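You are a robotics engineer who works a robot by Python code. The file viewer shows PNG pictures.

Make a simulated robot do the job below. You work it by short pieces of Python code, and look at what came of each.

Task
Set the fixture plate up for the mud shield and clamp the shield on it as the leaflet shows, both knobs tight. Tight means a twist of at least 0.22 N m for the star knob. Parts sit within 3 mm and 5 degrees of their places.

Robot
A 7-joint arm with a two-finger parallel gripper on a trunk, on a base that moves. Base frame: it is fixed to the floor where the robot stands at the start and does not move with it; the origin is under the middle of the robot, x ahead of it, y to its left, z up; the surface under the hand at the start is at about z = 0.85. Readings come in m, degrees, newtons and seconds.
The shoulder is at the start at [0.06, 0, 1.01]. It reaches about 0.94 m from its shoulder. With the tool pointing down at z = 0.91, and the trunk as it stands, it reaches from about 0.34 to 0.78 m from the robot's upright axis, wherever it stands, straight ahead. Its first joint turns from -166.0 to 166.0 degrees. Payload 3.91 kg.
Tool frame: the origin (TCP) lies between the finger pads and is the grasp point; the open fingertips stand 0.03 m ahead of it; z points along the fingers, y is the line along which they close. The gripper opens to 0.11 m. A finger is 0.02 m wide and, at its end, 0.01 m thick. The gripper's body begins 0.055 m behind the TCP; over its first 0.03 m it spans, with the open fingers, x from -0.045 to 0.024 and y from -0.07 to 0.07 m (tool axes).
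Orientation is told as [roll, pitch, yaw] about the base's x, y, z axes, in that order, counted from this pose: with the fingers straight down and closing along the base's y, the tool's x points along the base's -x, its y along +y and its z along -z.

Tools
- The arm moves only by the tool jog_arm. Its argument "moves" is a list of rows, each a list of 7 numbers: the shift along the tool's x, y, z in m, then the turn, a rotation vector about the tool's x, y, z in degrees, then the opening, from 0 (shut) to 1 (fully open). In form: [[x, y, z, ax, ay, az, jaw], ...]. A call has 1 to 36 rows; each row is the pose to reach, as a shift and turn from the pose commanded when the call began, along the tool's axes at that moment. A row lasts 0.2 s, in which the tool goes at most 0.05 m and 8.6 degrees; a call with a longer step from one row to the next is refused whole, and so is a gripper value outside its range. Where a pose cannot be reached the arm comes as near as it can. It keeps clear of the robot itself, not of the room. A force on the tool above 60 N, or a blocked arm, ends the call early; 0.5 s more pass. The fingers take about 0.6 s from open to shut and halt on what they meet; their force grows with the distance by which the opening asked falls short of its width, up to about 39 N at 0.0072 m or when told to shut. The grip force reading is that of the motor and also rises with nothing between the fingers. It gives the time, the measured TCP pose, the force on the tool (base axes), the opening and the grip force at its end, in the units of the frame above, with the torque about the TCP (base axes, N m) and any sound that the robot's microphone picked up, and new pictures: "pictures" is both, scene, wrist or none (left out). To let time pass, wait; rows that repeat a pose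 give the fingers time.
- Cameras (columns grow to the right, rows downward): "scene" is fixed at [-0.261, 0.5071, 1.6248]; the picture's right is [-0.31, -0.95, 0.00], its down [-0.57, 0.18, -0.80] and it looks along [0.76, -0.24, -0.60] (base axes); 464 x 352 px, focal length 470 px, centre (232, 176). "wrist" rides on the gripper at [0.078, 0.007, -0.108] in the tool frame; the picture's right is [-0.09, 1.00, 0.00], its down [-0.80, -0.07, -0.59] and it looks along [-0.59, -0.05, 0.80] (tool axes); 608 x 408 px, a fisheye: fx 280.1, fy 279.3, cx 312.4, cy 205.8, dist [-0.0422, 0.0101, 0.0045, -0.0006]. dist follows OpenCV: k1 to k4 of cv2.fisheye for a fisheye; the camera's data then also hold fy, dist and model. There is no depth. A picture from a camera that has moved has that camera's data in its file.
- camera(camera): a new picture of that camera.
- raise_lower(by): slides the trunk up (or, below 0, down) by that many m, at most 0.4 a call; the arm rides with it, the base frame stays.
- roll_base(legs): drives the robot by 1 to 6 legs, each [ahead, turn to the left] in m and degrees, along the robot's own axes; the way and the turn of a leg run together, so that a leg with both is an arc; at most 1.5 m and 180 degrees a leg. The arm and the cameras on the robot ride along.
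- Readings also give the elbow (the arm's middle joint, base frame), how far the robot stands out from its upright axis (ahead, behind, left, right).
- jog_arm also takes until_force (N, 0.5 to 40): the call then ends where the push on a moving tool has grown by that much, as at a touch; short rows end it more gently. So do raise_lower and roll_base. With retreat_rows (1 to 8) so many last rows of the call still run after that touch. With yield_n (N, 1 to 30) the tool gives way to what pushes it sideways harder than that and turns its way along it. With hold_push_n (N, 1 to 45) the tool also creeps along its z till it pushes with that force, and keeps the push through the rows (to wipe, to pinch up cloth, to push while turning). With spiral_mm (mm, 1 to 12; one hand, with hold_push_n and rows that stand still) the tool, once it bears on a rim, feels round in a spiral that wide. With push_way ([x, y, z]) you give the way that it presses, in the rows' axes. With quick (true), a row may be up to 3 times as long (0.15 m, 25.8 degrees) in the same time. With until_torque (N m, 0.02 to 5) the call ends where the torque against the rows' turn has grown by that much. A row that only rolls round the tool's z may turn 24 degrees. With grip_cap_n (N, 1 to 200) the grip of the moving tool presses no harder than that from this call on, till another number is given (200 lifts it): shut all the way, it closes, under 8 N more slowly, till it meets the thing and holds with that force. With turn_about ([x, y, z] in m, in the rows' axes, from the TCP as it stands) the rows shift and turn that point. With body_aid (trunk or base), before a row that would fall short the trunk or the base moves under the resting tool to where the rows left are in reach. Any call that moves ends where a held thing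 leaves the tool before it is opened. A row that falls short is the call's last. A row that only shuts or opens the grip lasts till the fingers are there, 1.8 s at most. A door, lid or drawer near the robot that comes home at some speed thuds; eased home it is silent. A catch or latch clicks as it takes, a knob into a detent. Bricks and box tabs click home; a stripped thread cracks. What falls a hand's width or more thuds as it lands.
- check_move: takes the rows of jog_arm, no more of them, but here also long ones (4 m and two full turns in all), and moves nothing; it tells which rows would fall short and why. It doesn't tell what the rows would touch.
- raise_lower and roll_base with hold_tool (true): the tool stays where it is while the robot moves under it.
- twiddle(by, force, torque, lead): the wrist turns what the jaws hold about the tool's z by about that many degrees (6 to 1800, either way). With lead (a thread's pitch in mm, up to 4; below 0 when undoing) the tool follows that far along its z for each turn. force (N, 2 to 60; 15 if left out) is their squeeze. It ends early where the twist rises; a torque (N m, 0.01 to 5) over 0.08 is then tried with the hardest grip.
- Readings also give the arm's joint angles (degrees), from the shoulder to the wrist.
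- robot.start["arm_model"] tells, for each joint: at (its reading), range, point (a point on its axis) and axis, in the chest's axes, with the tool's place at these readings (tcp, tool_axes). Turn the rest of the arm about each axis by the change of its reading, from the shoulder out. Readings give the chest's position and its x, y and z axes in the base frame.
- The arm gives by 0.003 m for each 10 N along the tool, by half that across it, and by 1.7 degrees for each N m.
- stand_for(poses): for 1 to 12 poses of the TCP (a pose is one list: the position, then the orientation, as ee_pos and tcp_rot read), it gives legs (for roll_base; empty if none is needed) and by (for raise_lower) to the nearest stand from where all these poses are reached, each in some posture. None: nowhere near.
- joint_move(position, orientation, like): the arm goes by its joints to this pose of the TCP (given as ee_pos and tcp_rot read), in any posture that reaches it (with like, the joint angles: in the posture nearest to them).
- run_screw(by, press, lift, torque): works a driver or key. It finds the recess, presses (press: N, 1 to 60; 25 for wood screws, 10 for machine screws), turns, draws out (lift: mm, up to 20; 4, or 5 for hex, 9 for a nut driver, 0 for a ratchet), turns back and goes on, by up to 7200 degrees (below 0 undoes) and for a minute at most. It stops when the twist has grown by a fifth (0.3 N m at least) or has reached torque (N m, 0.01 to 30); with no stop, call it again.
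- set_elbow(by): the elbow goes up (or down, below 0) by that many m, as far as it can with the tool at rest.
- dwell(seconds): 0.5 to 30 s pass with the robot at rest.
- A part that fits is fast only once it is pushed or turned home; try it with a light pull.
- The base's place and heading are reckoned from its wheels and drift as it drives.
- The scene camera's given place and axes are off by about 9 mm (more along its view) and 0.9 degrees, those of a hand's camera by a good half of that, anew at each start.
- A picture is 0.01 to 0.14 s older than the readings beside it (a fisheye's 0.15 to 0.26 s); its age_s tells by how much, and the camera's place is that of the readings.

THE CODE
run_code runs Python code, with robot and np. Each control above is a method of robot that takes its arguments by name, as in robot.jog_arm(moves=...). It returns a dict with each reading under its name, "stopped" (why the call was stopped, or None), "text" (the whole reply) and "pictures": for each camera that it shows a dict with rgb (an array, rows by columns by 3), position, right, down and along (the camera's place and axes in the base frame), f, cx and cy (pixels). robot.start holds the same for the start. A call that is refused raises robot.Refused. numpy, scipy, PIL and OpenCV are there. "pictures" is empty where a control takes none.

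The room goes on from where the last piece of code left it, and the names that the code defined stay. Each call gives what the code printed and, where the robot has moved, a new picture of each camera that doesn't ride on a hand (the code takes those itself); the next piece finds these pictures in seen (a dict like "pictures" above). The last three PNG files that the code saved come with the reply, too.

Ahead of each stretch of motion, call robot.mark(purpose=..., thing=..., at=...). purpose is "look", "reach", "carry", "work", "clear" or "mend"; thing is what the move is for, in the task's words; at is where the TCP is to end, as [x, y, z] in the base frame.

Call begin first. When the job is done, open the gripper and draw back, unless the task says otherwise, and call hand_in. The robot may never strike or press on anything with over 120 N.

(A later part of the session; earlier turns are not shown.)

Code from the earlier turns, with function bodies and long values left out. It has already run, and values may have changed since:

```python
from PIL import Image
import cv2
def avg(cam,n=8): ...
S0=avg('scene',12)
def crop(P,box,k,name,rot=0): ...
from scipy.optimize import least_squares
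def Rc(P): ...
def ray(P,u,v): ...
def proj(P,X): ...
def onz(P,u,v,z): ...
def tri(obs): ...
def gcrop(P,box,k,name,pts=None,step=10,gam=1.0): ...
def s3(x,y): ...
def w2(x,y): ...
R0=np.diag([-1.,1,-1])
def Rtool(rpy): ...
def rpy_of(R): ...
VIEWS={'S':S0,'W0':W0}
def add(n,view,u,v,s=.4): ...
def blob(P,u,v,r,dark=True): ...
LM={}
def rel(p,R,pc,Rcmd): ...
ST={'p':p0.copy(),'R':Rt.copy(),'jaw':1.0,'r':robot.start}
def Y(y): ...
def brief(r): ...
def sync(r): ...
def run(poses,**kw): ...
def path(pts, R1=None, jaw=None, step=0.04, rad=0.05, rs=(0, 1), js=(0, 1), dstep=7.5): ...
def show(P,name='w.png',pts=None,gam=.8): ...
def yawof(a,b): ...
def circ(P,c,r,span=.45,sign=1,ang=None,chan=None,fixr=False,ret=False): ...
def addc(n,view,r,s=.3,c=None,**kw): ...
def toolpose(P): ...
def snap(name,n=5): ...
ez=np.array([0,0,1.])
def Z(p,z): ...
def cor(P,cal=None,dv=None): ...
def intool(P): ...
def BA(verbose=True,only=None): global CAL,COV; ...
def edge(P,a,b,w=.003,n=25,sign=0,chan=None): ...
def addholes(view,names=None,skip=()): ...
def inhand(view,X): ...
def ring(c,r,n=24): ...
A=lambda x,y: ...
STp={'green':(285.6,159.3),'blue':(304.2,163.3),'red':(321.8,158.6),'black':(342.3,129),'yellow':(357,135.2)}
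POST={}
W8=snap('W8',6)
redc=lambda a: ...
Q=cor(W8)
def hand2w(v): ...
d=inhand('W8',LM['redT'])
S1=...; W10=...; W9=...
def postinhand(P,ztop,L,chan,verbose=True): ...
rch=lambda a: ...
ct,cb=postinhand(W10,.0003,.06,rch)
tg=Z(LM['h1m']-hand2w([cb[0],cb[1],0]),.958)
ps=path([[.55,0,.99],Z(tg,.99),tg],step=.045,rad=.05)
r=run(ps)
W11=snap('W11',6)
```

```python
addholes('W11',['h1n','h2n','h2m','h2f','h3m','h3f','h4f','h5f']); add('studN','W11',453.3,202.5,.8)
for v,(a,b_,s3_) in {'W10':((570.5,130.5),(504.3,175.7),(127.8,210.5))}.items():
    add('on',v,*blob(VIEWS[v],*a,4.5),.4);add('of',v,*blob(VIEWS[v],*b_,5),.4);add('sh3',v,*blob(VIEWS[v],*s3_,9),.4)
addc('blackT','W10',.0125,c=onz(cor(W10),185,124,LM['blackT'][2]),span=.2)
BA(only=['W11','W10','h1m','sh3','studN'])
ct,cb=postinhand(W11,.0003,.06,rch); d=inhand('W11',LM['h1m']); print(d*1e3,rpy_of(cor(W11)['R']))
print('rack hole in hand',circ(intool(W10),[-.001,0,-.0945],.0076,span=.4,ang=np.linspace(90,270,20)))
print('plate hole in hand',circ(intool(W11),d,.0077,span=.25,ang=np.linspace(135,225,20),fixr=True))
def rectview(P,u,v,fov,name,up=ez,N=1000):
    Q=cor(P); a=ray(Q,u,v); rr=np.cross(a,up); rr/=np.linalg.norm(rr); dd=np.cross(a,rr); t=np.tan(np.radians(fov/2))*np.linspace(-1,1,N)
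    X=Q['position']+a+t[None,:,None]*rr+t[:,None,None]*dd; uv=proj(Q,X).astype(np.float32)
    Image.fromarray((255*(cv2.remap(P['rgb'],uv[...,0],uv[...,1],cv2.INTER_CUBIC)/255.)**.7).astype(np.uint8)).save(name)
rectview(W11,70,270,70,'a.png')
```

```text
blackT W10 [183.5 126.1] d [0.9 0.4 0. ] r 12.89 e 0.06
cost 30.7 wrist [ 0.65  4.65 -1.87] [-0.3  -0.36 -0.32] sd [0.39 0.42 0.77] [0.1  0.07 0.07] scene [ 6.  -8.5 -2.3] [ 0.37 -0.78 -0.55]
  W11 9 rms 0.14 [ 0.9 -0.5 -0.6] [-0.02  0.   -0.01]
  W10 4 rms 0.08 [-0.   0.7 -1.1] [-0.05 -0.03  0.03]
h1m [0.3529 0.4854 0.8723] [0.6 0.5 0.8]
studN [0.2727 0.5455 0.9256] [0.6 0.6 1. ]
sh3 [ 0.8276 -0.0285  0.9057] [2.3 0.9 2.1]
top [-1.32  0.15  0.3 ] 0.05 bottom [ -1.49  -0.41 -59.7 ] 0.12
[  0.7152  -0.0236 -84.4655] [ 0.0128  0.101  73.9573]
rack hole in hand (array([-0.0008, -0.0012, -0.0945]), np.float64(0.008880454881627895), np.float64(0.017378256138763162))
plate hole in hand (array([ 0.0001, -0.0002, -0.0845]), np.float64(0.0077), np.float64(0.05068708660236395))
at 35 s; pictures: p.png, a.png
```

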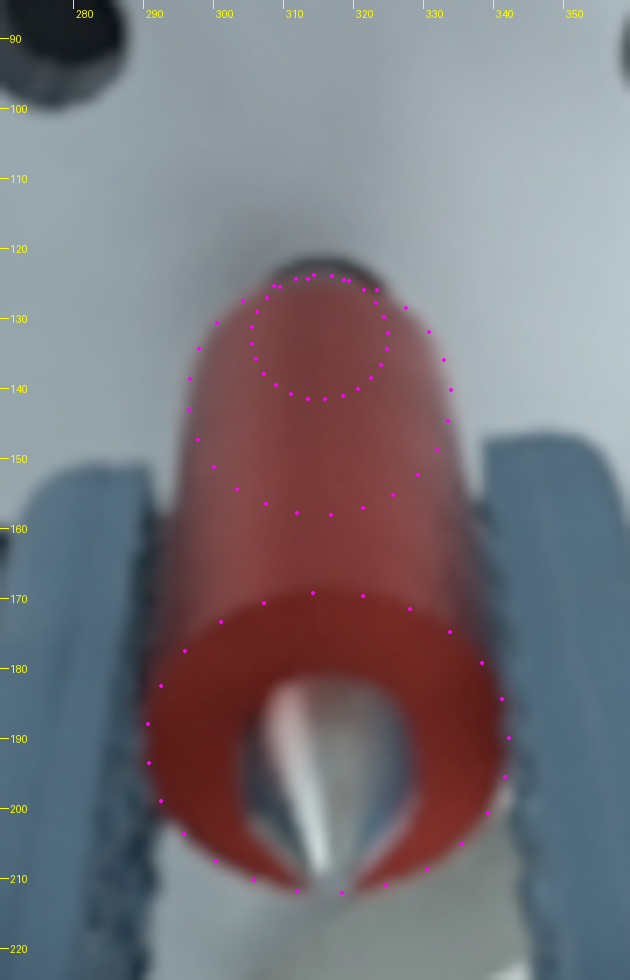

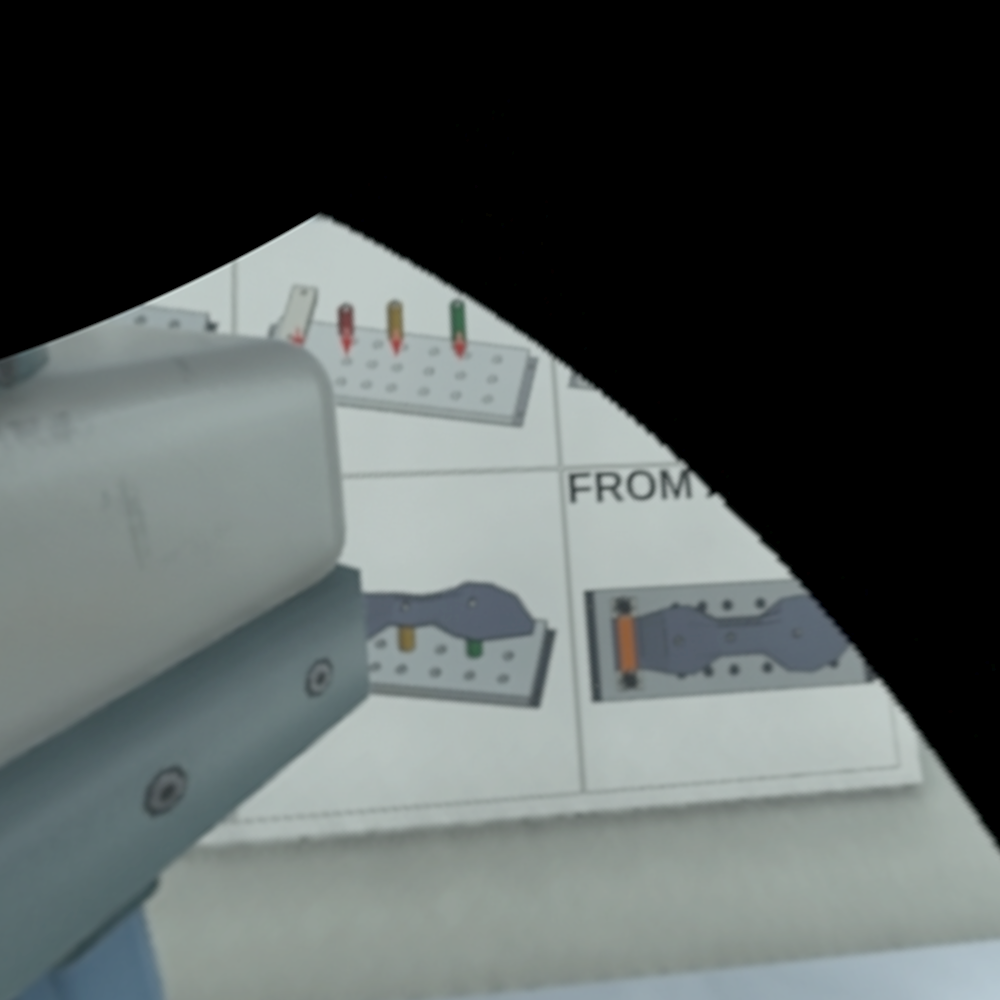

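```python
tg=ST['p']+hand2w([.0016,.0003,0])
r=run([(Z(tg,z),ST['R'],0) for z in(.955,.952,.949,.946,.942,.937,.934,.931,.928,.925)],until_force=8)
W12=snap('W12',4); show(W12,pts=proj(cor(W12),np.array(list(LM.values()))))
```

```text
{'stopped': "stopped in row 10: the force on the tool changed by as much as was asked; the commanded pose now lies on the row's line, as far along as the tool got", 'ee_pos': [0.3526, 0.4873, 0.9344], 'tcp_rot': [0.0, 0.0, 73.9], 'force': [-0.2, -0.6, 0.8], 'wrist_torque': [-0.01, 0.03, 0.0], 'finger_gap': 0.0253, 'finger_force': 38.8, 'joint angles': [-37.1, 40.1, 33.5, 86.8, -24.1, 60.4, 2.5]}
  >> joints allow a turn about the tool's z of: [230.0, -200.0]
  >> stopped in row 10: the force on the tool changed by as much as was asked; the commanded pose now lies on the row's line, as far along as the tool got
W12 pose [0.3512 0.487  0.9338] [ 0.02  0.04 74.15] meas-cmd mm [-1.4 -0.3 -0.6]
at 38 s; pictures: scene, w.png
```

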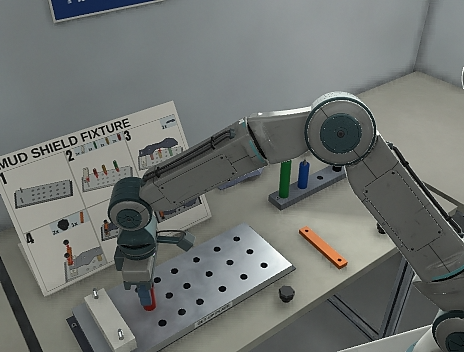

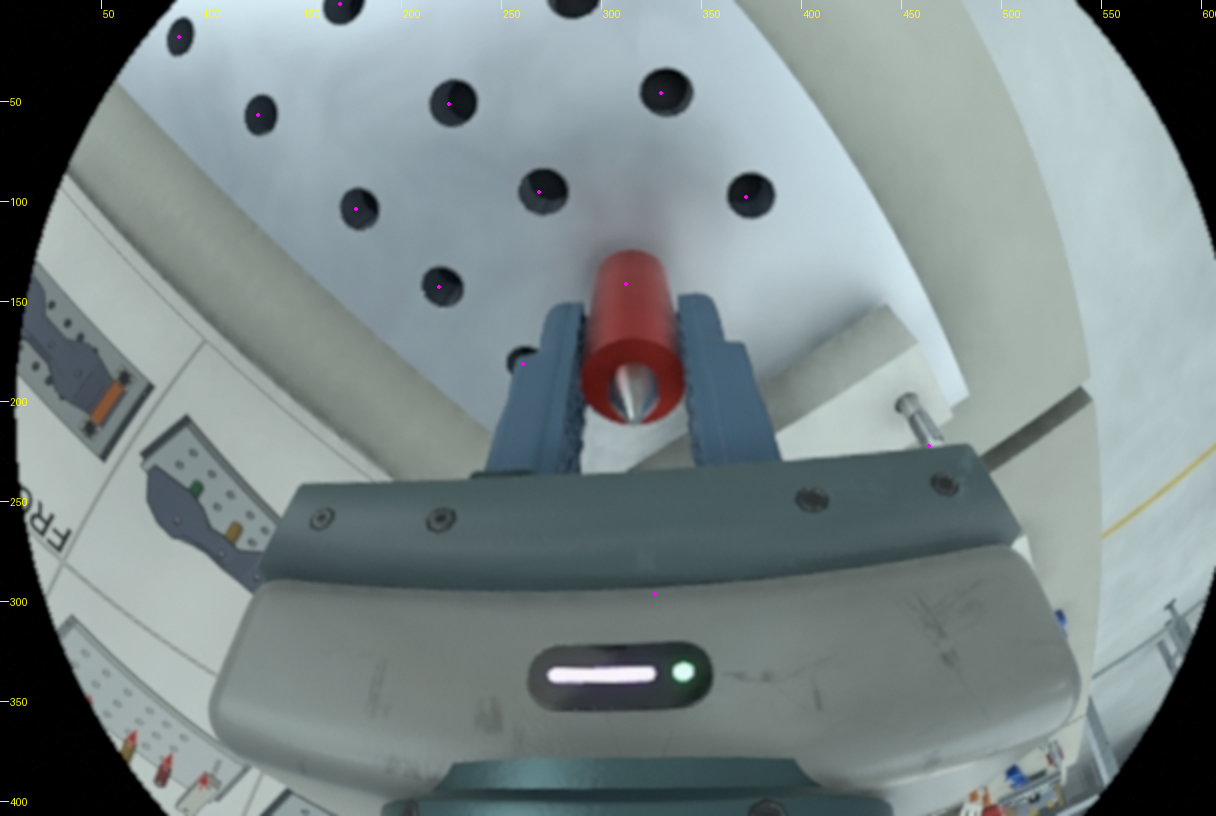

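```python
def fitpose(P,names,r=.0076,span=.5,extra=()):
    obs=[]
    for n in names:
        c,rr,e=circ(P,LM[n],r,span=span)
        if e<.15 and abs(rr-r)<.0009: obs.append((LM[n],proj(cor(P),c)))
        else: print('skip',n)
    obs+=list(extra); X=np.array([o[0] for o in obs]);U=np.array([o[1] for o in obs])
    s=least_squares(lambda d:np.r_[((proj(cor(P,None,d),X)-U)/.2).ravel(),d[:3]/.001,d[3:]/.002],np.zeros(6),x_scale=.001,loss='soft_l1')
    P['dv']=s.x; Q=cor(P); print('fit',len(obs),'rms %.2f'%np.sqrt(((proj(Q,X)-U)**2).mean()),Q['p'],rpy_of(Q['R']).round(2)); return Q
hn_=['h1n','h2n','h2m','h2f','h3m','h3f','h4f','h5f']
fitpose(W12,hn_)
robot.mark(purpose='work',thing='red post',at=ST['p'].tolist())
pz=ST['p'].copy()
r=run([(pz-[0,0,d_],ST['R'],0) for d_ in(.003,.006)])
W13=snap('W13',4); fitpose(W13,hn_); postinhand(W13,.0003,.06,rch); print(inhand('W13',LM['h1m'])*1e3)
S1=avg('scene',3); gcrop(S1,(125,275,185,330),14,'a.png',proj(cor(S1),ring(LM['h1m'],.0128)))
```

```text
fit 8 rms 0.07 [0.3529 0.4867 0.9331] [ 0.    0.09 73.95]
{'stopped': None, 'ee_pos': [0.3521, 0.4869, 0.9344], 'tcp_rot': [-0.1, -0.4, 73.9], 'force': [2.8, 0.5, 11.9], 'wrist_torque': [0.02, 0.01, 0.0], 'finger_gap': 0.0253, 'finger_force': 39.0, 'joint angles': [-37.1, 39.9, 33.5, 87.1, -24.2, 59.9, 2.6]}
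  >> joints allow a turn about the tool's z of: [230.0, -200.0]
W13 pose [0.3499 0.4873 0.9327] [-0.1  -0.3  74.01] meas-cmd mm [-2.7  0.   4.3]
fit 8 rms 0.07 [0.3523 0.4863 0.9331] [-0.14 -0.21 73.93]
top [-1.37  0.15  0.3 ] 0.11 bottom [ -1.29  -0.33 -59.7 ] 0.06
[ -0.9596  -0.7036 -60.7933]
at 38 s; pictures: scene, p.png, a.png
```

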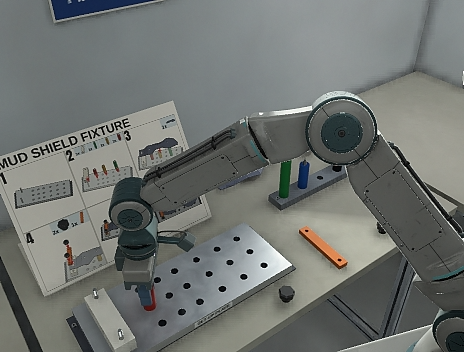

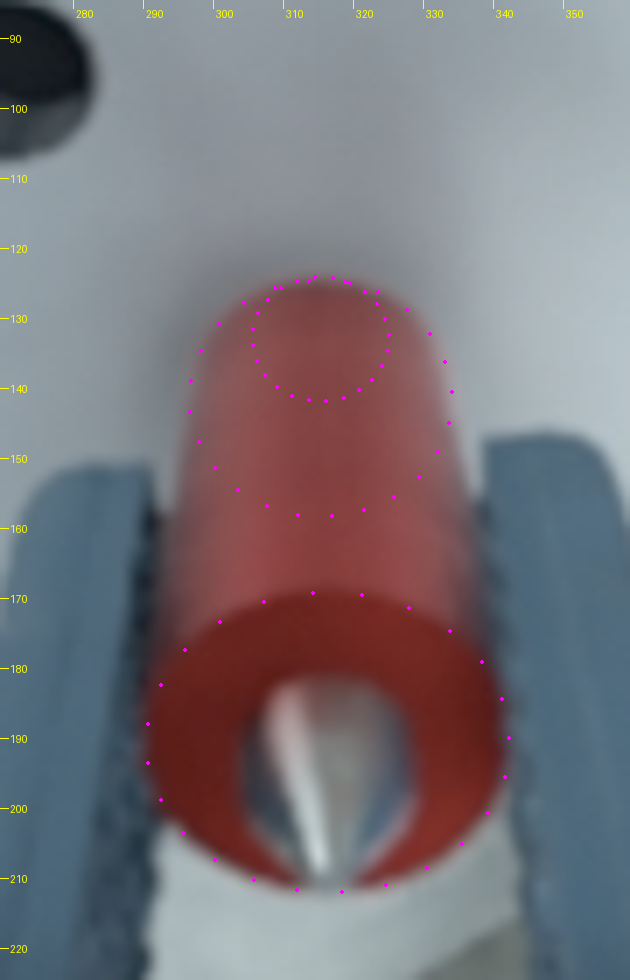

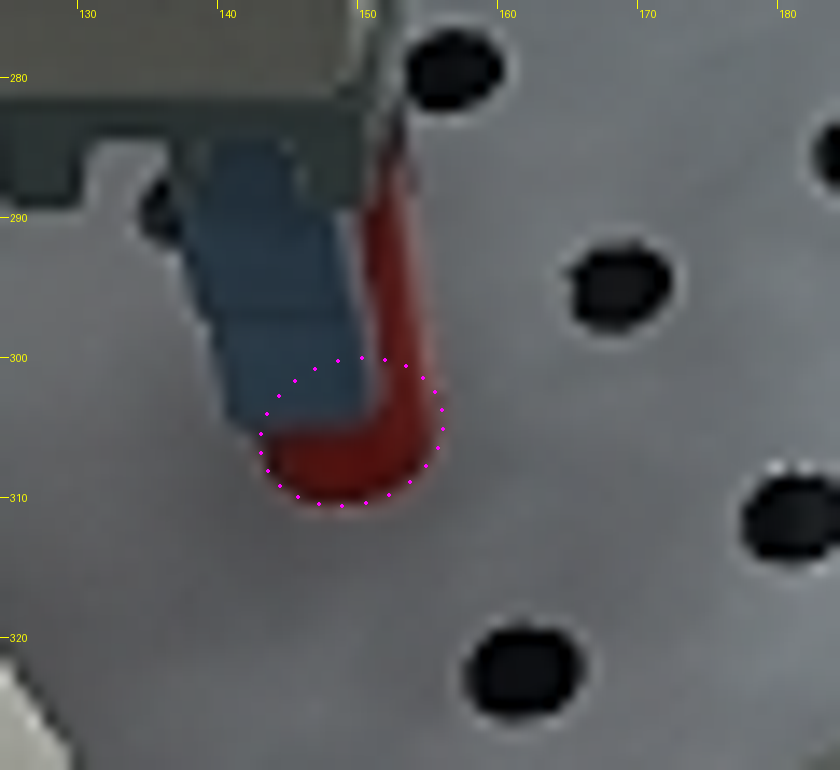

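```python
robot.mark(purpose='clear',thing='red post',at=Z(pz,1.02).tolist())
r=run([(pz,ST['R'],.5)])
b=LM['blackT']+(LM['blackT']-LM['redT']); print(b,LM['yellowT'])
robot.mark(purpose='reach',thing='yellow post',at=Z(b,.955).tolist())
ps=path([Z(pz,1.05),Z(b,1.08),Z(b,1.018)],Y(90),.5,step=.045,rad=.06,rs=(.15,.85)); print(len(ps))
r=run(ps)
W14=snap('W14',6); show(W14,pts=proj(cor(W14),np.array(list(LM.values()))))
```

```text
{'stopped': None, 'ee_pos': [0.3508, 0.4888, 0.9337], 'tcp_rot': [-0.2, 0.1, 73.9], 'force': [0.3, -0.1, -0.3], 'wrist_torque': [-0.01, 0.03, 0.03], 'finger_gap': 0.055, 'finger_force': 0.1, 'joint angles': [-37.3, 40.1, 33.4, 86.8, -24.1, 60.5, 2.7]}
  >> joints allow a turn about the tool's z of: [230.0, -200.0]
[ 0.6859 -0.1423  1.065 ] [ 0.688  -0.1436  0.9544]
21
{'stopped': None, 'ee_pos': [0.6855, -0.1401, 1.0166], 'tcp_rot': [0.0, 0.0, 90.2], 'force': [-0.2, 0.3, -0.4], 'wrist_torque': [0.01, -0.01, -0.01], 'finger_gap': 0.055, 'finger_force': 0.1, 'joint angles': [25.4, 46.0, 26.5, 58.3, -19.0, 79.3, -93.0]}
  >> joints allow a turn about the tool's z of: [290.0, -90.0]
W14 pose [ 0.6836 -0.1399  1.0163] [-0.02  0.03 90.42] meas-cmd mm [-2.3  2.3 -1.7]
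at 44 s; pictures: scene, w.png
```

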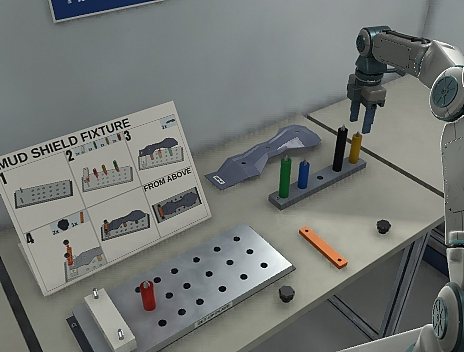

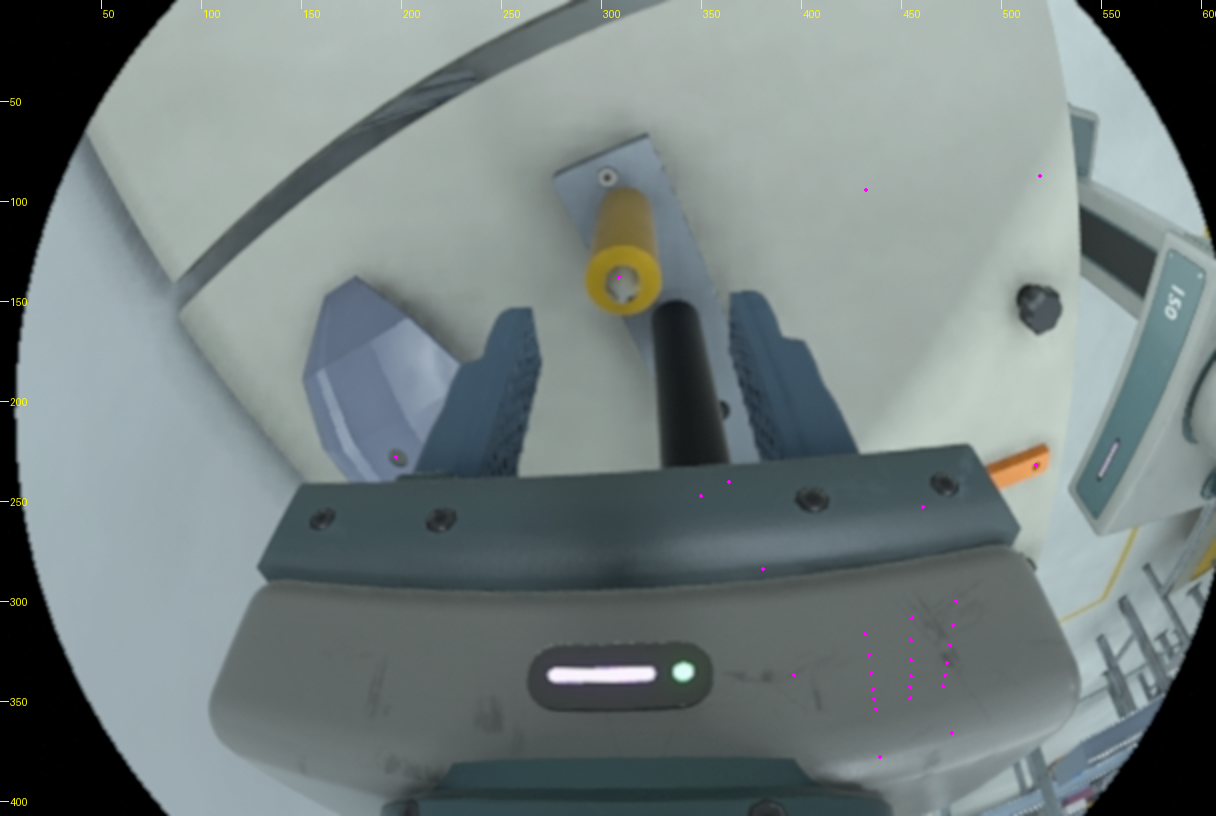

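```python
ych=lambda a:a[...,2]-a[...,0]
addc('yellowT','W14',.0125,c=onz(cor(W14),311,139,LM['yellowT'][2]),span=.2,chan=ych,ang=np.linspace(-5,185,30))
add('sh3','W14',*blob(W14,198.5,227.5,8),.4); add('on','W14',*blob(W14,517.3,231.5,3.5),.5)
add('kA','W14',521.3,153.2,.7); add('kA','W0',305.7,89.5,.4); add('kA','S',383,223.6,.5)
BA(only=['W14','yellowT','sh3','kA','blackT'])
d=inhand('W14',LM['yellowT']); print(d*1e3,inhand('W14',LM['blackT'])*1e3)
assert np.hypot(d[0],d[1])<.008
tg=Z(ST['p']+hand2w([d[0]-.0005,d[1],0]),.956)
r=run(path([Z(tg,1.0),tg],step=.02,rad=.01),until_force=8)
if not r['stopped'] and abs(r['force'][2])<4:
    r=run([(ST['p'],ST['R'],0)])
    W15=snap('W15',4); zy=LM['yellowT'][2]-(W15['p'][2]+r['ee_pos'][2])/2; ct,cb=postinhand(W15,zy,POST['yellow'][1],ych); show(W15)
```

```text
yellowT W14 [311.2 140.1] d [-0.1  0.8  0. ] r 12.76 e 0.07
cost 33.7 wrist [ 0.68  4.7  -1.71] [-0.28 -0.38 -0.32] sd [0.38 0.41 0.76] [0.1  0.07 0.07] scene [ 5.2 -7.9 -2.2] [ 0.4  -0.73 -0.54]
  W14 4 rms 0.43 [ 0.2  0.  -0.2] [-0.02 -0.03 -0.02]
blackT [ 0.6647 -0.0813  0.9977] [1.2 0.6 1.9]
yellowT [ 0.6868 -0.1424  0.9556] [0.7 0.8 1.6]
sh3 [ 0.8257 -0.0288  0.9072] [1.3 0.8 1.4]
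kA [ 0.429  -0.085   0.8702] [0.8 0.8 1.3]
[ -2.4629  -2.9969 -60.4522] [ 58.7479  18.7221 -18.2497]
{'stopped': None, 'ee_pos': [0.6893, -0.1462, 0.9552], 'tcp_rot': [-0.1, 0.0, 90.2], 'force': [-0.6, -0.4, -0.7], 'wrist_torque': [-0.02, -0.01, -0.02], 'finger_gap': 0.055, 'finger_force': 0.1, 'joint angles': [25.8, 49.0, 25.4, 63.1, -19.9, 71.7, -92.4]}
  >> joints allow a turn about the tool's z of: [290.0, -90.0]
{'stopped': None, 'ee_pos': [0.6896, -0.1461, 0.9551], 'tcp_rot': [-0.1, 0.0, 90.2], 'force': [0.1, 1.0, -0.3], 'wrist_torque': [-0.01, -0.05, 0.04], 'finger_gap': 0.025, 'finger_force': 39.1, 'joint angles': [25.8, 49.1, 25.4, 63.0, -19.9, 71.7, -92.4]}
  >> mean force: [0.12, -0.06, 0.41]
  >> joints allow a turn about the tool's z of: [290.0, -90.0]
W15 pose [ 0.6874 -0.1446  0.954 ] [-0.19  0.04 90.4 ] meas-cmd mm [-1.5  0.6 -2. ]
top [1.2  0.24 1.05] 0.19 bottom [  1.65   0.19 -83.47] 0.04
at 47 s; pictures: scene, p.png, w.png
```

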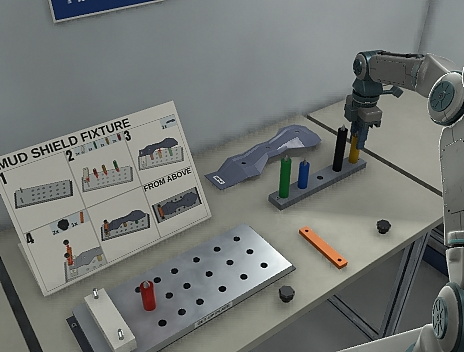

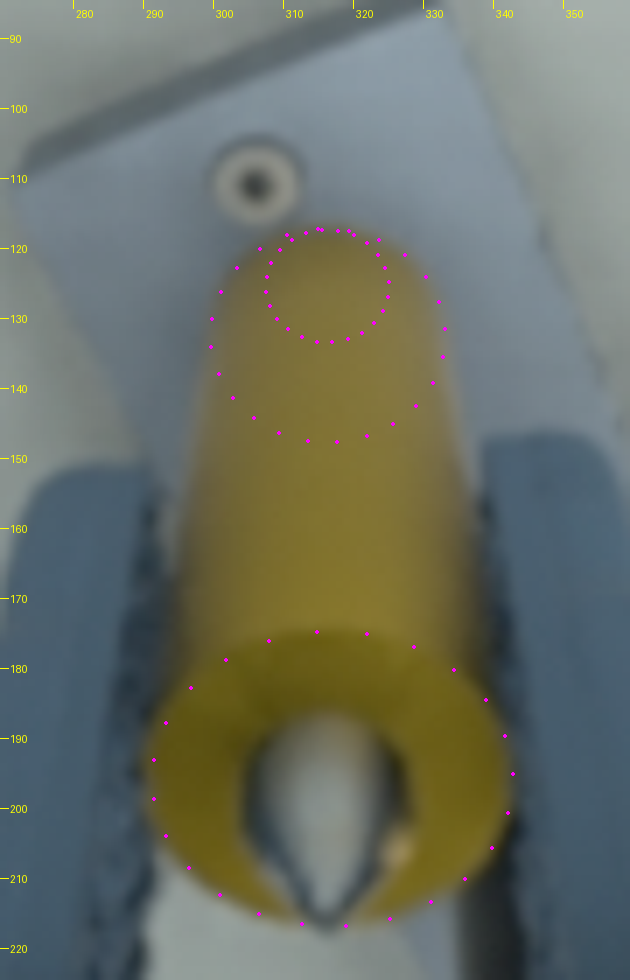

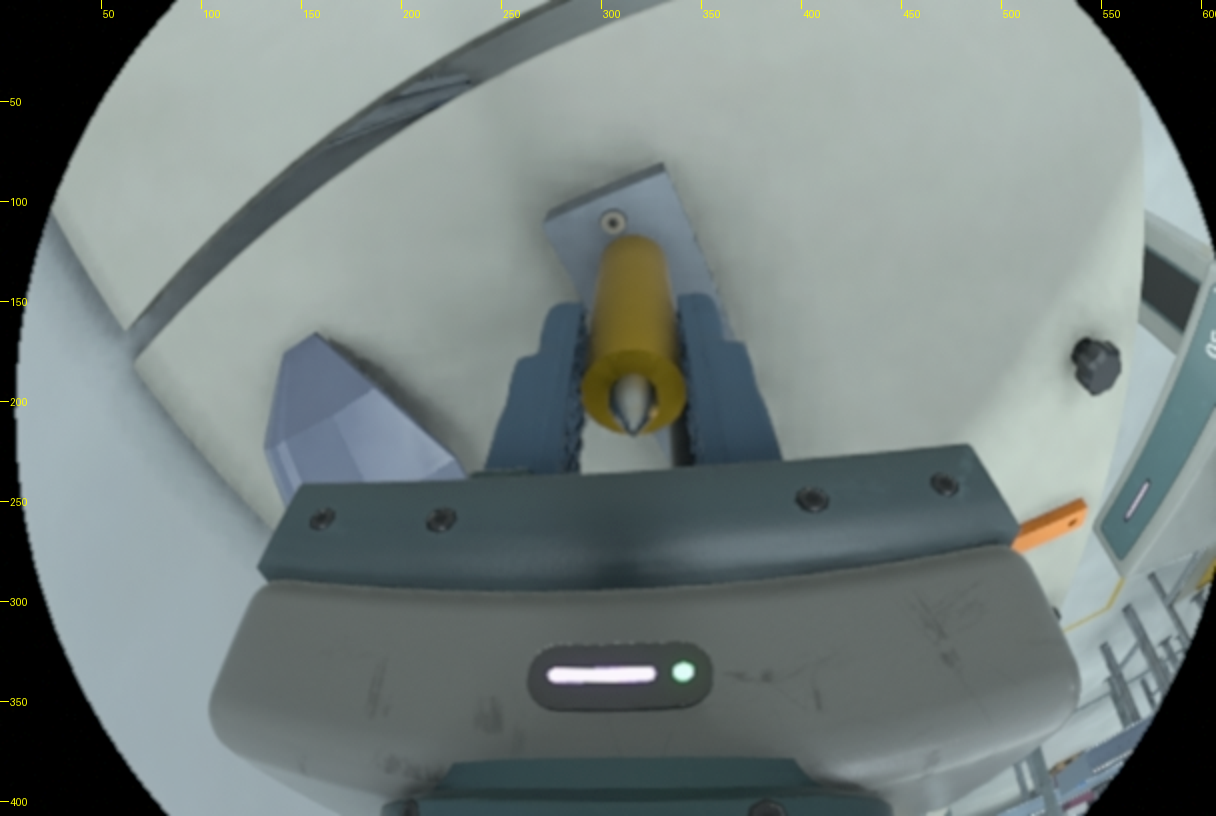

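```python
zg=r['ee_pos'][2]
robot.mark(purpose='carry',thing='yellow post',at=Z(LM['h3m'],zg+.004).tolist())
tg=Z(LM['h3m']-hand2w([cb[0],cb[1],0]),.985)
ps=[(ST['p']+[0,0,.005],ST['R'],0)]+path([Z(ST['p'],1.04),[.57,-.165,1.04],Z(tg,1.02),tg],step=.045,rad=.05); print(len(ps),[p.round(3) for p,_,_ in ps[:8]])
r=run(ps)
W16=snap('W16',6); show(W16,pts=proj(cor(W16),np.array(list(LM.values()))))
ct,cb=postinhand(W16,zy,POST['yellow'][1],ych)
```

```text
21 [array([ 0.689, -0.145,  0.961]), array([ 0.689, -0.145,  0.972]), array([ 0.689, -0.145,  1.004]), array([ 0.663, -0.149,  1.037]), array([ 0.621, -0.157,  1.04 ]), array([ 0.578, -0.151,  1.04 ]), array([ 0.554, -0.116,  1.038]), array([ 0.54 , -0.075,  1.037])]
{'stopped': None, 'ee_pos': [0.3786, 0.4058, 0.9843], 'tcp_rot': [-0.1, 0.1, 90.2], 'force': [0.5, 1.0, -2.1], 'wrist_torque': [0.02, 0.01, -0.04], 'finger_gap': 0.0251, 'finger_force': 39.0, 'joint angles': [-21.4, 30.8, 41.9, 96.0, -22.9, 62.0, -20.0]}
  >> joints allow a turn about the tool's z of: [260.0, -180.0]
W16 pose [0.3783 0.4058 0.9848] [-0.12  0.07 90.34] meas-cmd mm [-2.8  2.3 -0.2]
top [ 1.43 -0.32  1.05] 0.12 bottom [  1.26  -0.09 -83.47] 0.19
at 52 s; pictures: scene, w.png, p.png
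```

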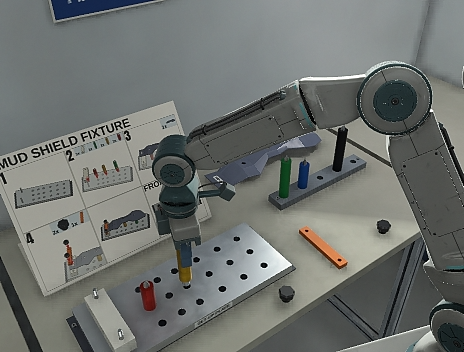

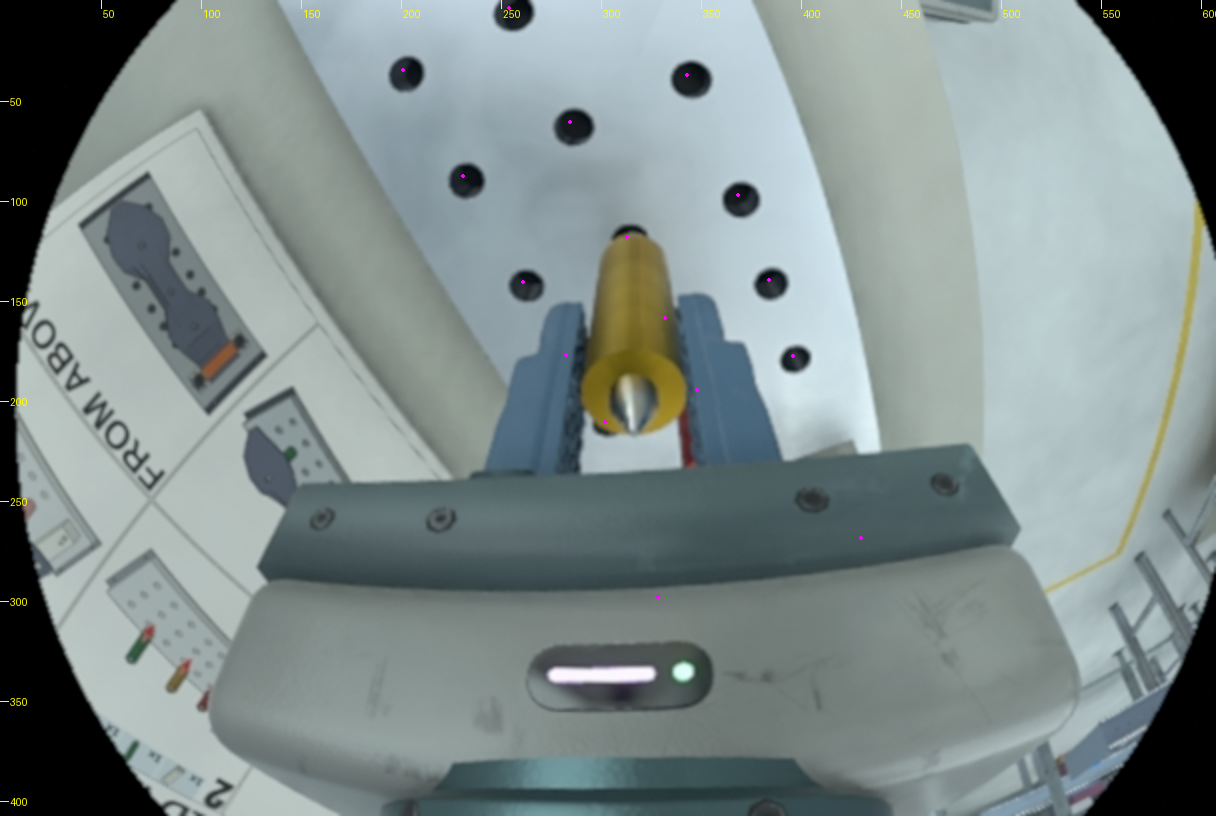

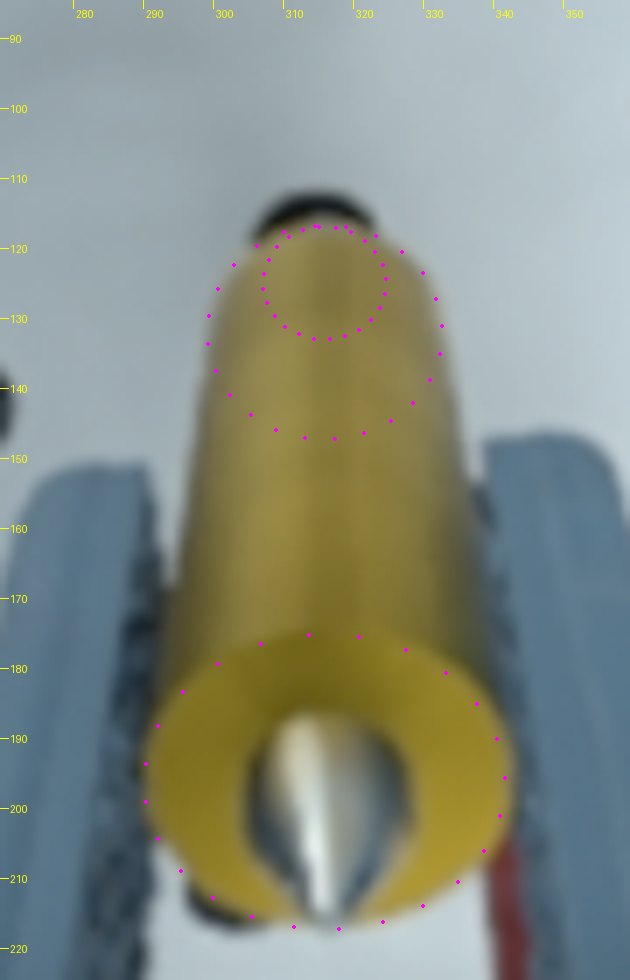

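```python
hn_=['h1n','h2n','h3n','h4n','h4m','h3f','h4f','h5f']; fitpose(W16,hn_)
d=inhand('W16',LM['h3m']); e=d-[.0015,0,0]; print(d*1e3)
assert np.hypot(e[0],e[1])<.004
tg=ST['p']+hand2w([e[0],e[1],0])
r=run([(Z(tg,z),ST['R'],0) for z in(.982,.978,.975,.972,.968,.963,.960,.957,.954,.951,.949)],until_force=10)
W17=snap('W17',4); fitpose(W17,hn_); print(inhand('W17',LM['h3m'])*1e3); postinhand(W17,zy,POST['yellow'][1],ych)
S1=avg('scene',3); gcrop(S1,(160,250,220,305),14,'a.png',proj(cor(S1),ring(LM['h3m'],.0128)))
```

```text
fit 8 rms 0.11 [0.3798 0.4035 0.9848] [-0.06  0.05 90.27]
[   1.8162   -0.9387 -112.5372]
{'stopped': "stopped in row 11: the force on the tool changed by as much as was asked; the commanded pose now lies on the row's line, as far along as the tool got", 'ee_pos': [0.3819, 0.4042, 0.9577], 'tcp_rot': [-0.1, 0.1, 90.2], 'force': [0.0, -1.1, 0.9], 'wrist_torque': [-0.03, -0.05, 0.02], 'finger_gap': 0.0251, 'finger_force': 39.2, 'joint angles': [-22.2, 32.6, 40.5, 97.8, -24.4, 58.6, -19.0]}
  >> joints allow a turn about the tool's z of: [260.0, -180.0]
  >> stopped in row 11: the force on the tool changed by as much as was asked; the commanded pose now lies on the row's line, as far along as the tool got
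W17 pose [0.3791 0.4044 0.9577] [-0.24  0.   90.46] meas-cmd mm [-2.8  0.2  0. ]
fit 8 rms 0.13 [0.381 0.403 0.958] [-0.13 -0.03 90.33]
[  2.0989   0.3244 -85.7226]
top [1.25 0.07 1.05] 0.09 bottom [  1.61   0.1  -83.47] 0.07
at 55 s; pictures: scene, p.png, a.png
```

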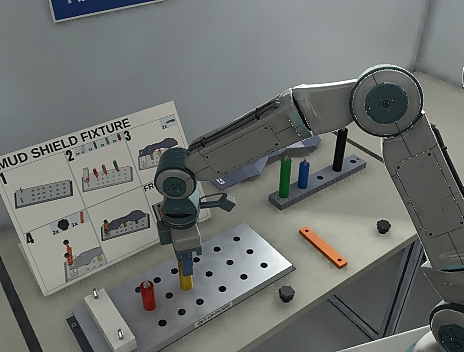

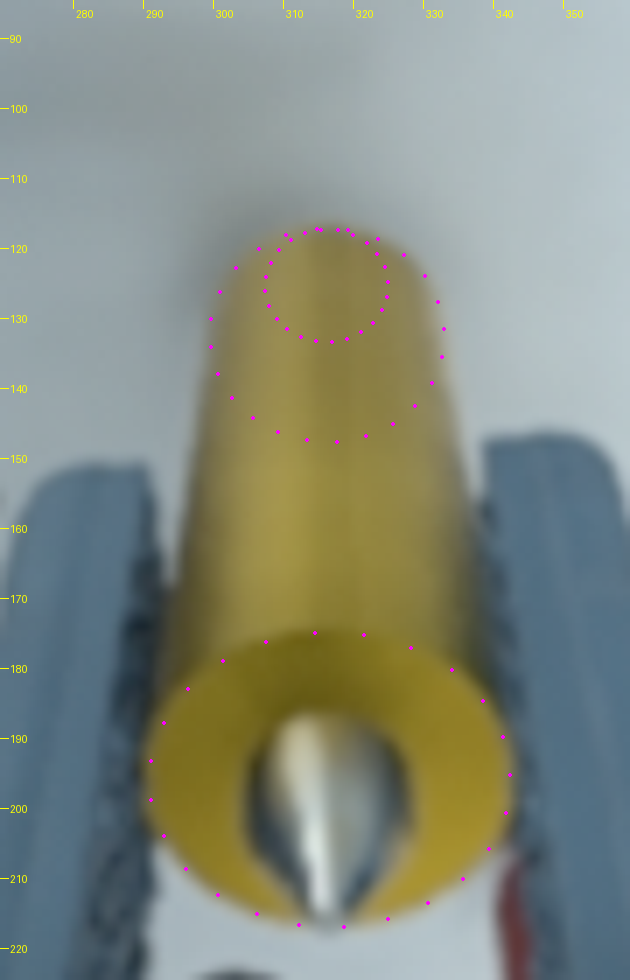

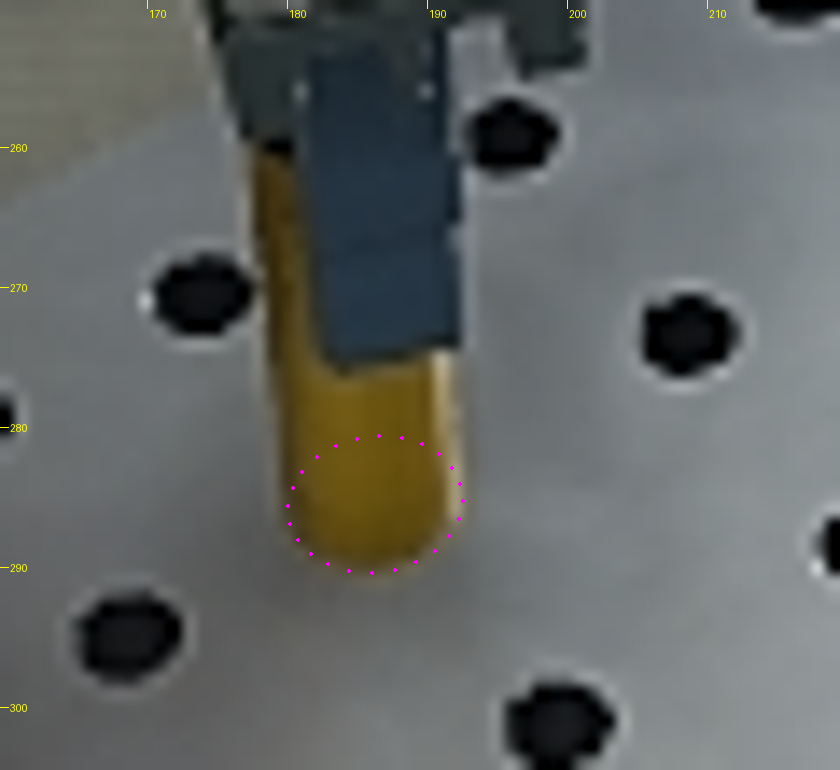

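```python
pz=ST['p'].copy()
robot.mark(purpose='clear',thing='yellow post',at=Z(pz,1.04).tolist())
r=run([(pz,ST['R'],.5)])
b=np.array([.602,.102,0])
robot.mark(purpose='reach',thing='green post',at=Z(b,.98).tolist())
ps=path([Z(pz,1.06),Z(b,1.07),Z(b,1.04)],Y(90),.5,step=.045,rad=.05,rs=(.15,.85)); print(len(ps),[p.round(3) for p,_,_ in ps[:4]])
r=run(ps)
W18=snap('W18',6); show(W18,pts=proj(cor(W18),np.array(list(LM.values()))))
```

```text
{'stopped': None, 'ee_pos': [0.3819, 0.4044, 0.9574], 'tcp_rot': [-0.1, 0.1, 90.2], 'force': [0.9, 0.1, -0.5], 'wrist_torque': [-0.02, -0.01, 0.03], 'finger_gap': 0.0553, 'finger_force': 0.0, 'joint angles': [-22.3, 32.7, 40.5, 97.8, -24.5, 58.6, -19.0]}
  >> mean force: [-0.1, -0.04, 0.21]
  >> joints allow a turn about the tool's z of: [260.0, -180.0]
13 [array([0.382, 0.404, 0.973]), array([0.382, 0.404, 1.005]), array([0.388, 0.396, 1.045]), array([0.411, 0.365, 1.061])]
{'stopped': None, 'ee_pos': [0.5989, 0.0999, 1.037], 'tcp_rot': [0.0, -0.4, 89.9], 'force': [0.0, 0.5, -0.6], 'wrist_torque': [0.0, -0.01, -0.01], 'finger_gap': 0.0553, 'finger_force': 0.2, 'joint angles': [14.2, 31.4, 36.8, 83.3, -18.9, 71.6, -65.4]}
  >> joints allow a turn about the tool's z of: [260.0, -130.0]
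W18 pose [0.5991 0.0991 1.0384] [-0.08 -0.17 89.99] meas-cmd mm [-2.9 -2.9 -1.6]
at 58 s; pictures: scene, w.png
```

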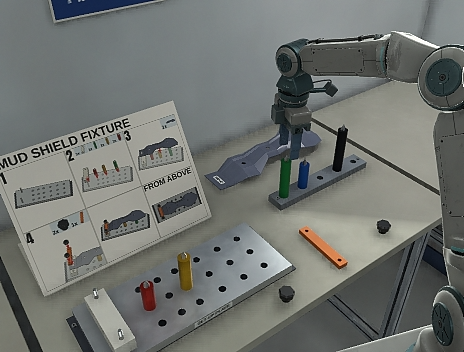

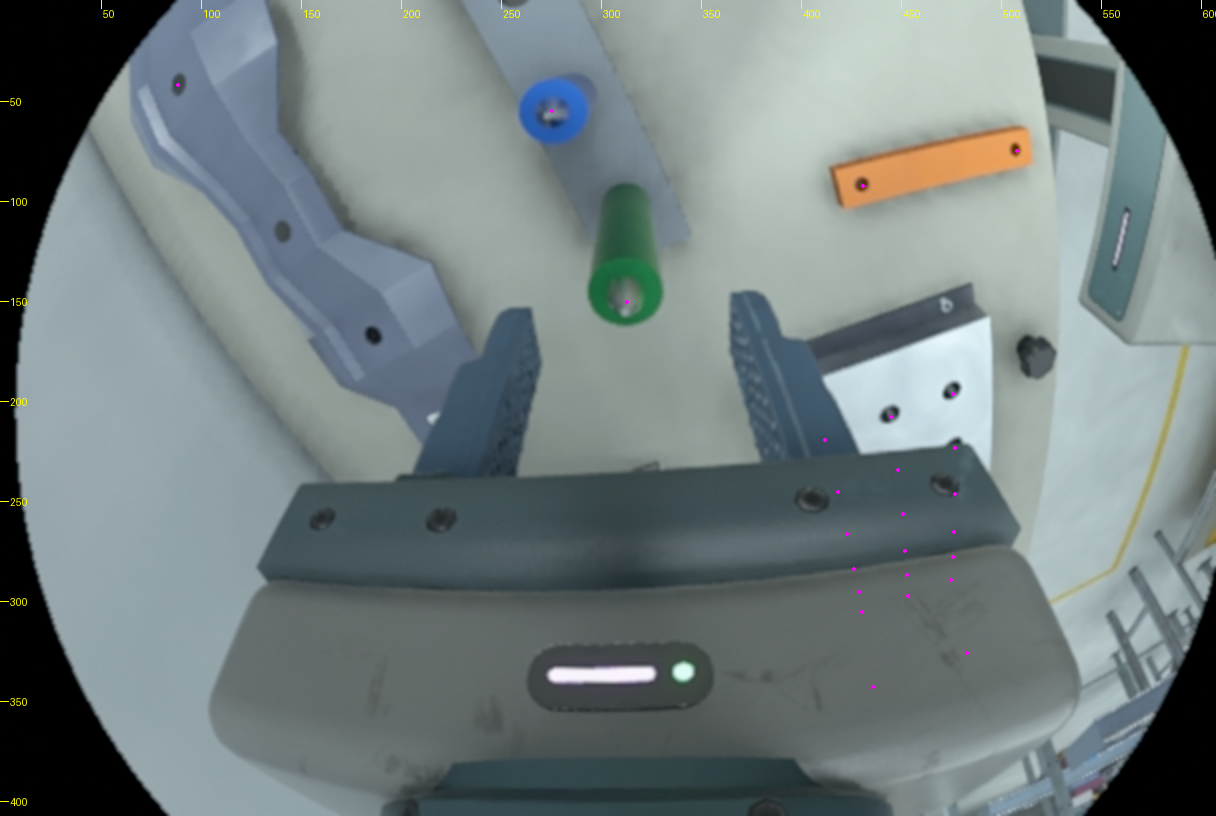

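```python
gch=lambda a:a[...,0]+a[...,2]
addc('greenT','W18',.0125,c=onz(cor(W18),312,145,LM['greenT'][2]),span=.2,chan=gch,ang=np.linspace(-5,185,30))
add('sh3','W18',*blob(W18,88.5,41.3,9),.4);add('sh2','W18',*blob(W18,140.5,115,9),.4);add('sh1','W18',*blob(W18,186,167,9),.4)
add('sh2','S',267.3,147.2,.5);add('sh1','S',*blob(S0,243,162.5,4),.4)
add('on','W18',*blob(W18,507,74,4.5),.4);add('of','W18',*blob(W18,430.5,91.5,6),.3)
addholes('W18',['h6n','h6m'])
add('kB','W0',476.7,25,.6); add('kB','S',286.3,290.8,.5)
BA(only=['W18','greenT','sh3','sh2','sh1','kB'])
print(np.linalg.norm(LM['sh1']-LM['sh2']),np.linalg.norm(LM['sh3']-LM['sh2']),np.linalg.norm(LM['h1m']-LM['h3m']),np.linalg.norm(LM['h5m']-LM['h3m']))
d=inhand('W18',LM['greenT']); print(d*1e3)
assert np.hypot(d[0],d[1])<.008
tg=Z(ST['p']+hand2w([d[0],d[1],0]),.982)
r=run(path([Z(tg,1.025),tg],step=.02,rad=.01),until_force=8)
if not r['stopped'] and abs(r['force'][2])<4:
    r=run([(ST['p'],ST['R'],0)])
    gch=lambda a:a[...,0]-a[...,1]
    W19=snap('W19',4); zy=LM['greenT'][2]-(W19['p'][2]+r['ee_pos'][2])/2; ct,cb=postinhand(W19,zy,POST['green'][1],gch); show(W19)
```

```text
greenT W18 [312.2 145.9] d [-0.1  0.6  0. ] r 12.42 e 0.04
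skip h6m 7.41 0.15
cost 37.7 wrist [ 0.62  4.73 -1.67] [-0.28 -0.37 -0.3 ] sd [0.38 0.4  0.74] [0.1  0.07 0.07] scene [ 6.1 -8.3 -2.5] [ 0.38 -0.77 -0.53]
  W18 7 rms 0.06 [0.1 0.4 1.1] [ 0.03  0.07 -0.02]
greenT [0.6019 0.1013 0.9798] [0.6 0.8 1.5]
sh3 [ 0.826  -0.0286  0.9066] [1.1 0.7 1.2]
sh2 [0.7894 0.0765 0.8931] [2.1 0.8 2.5]
sh1 [0.7619 0.1583 0.8753] [1.3 0.9 1.8]
kB [0.3085 0.2117 0.8702] [1.2 1.  1.7]
0.08816491565758522 0.11211427010939871 0.08492022481712996 0.10988866414578448
[  1.5752  -2.7447 -59.7023]
{'stopped': None, 'ee_pos': [0.6039, 0.1035, 0.9819], 'tcp_rot': [0.0, -0.3, 89.9], 'force': [-0.2, 0.5, -0.4], 'wrist_torque': [-0.01, -0.01, 0.01], 'finger_gap': 0.0553, 'finger_force': 0.0, 'joint angles': [12.9, 34.9, 35.0, 87.3, -21.1, 64.4, -63.5]}
  >> joints allow a turn about the tool's z of: [290.0, -130.0]
{'stopped': None, 'ee_pos': [0.6039, 0.1036, 0.9819], 'tcp_rot': [0.0, -0.3, 89.9], 'force': [-0.4, 0.0, 0.2], 'wrist_torque': [-0.02, 0.0, -0.02], 'finger_gap': 0.0252, 'finger_force': 39.3, 'joint angles': [12.9, 34.9, 35.0, 87.3, -21.1, 64.4, -63.4]}
  >> mean force: [0.02, -0.11, 0.1]
  >> joints allow a turn about the tool's z of: [290.0, -130.0]
W19 pose [0.6029 0.1032 0.9804] [-0.02 -0.2  89.99] meas-cmd mm [-1.9 -0.4 -1.6]
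top [-1.8  -0.14 -1.31] 0.1 bottom [  -0.62    0.56 -113.01] 0.1
at 62 s; pictures: scene, p.png, w.png
```

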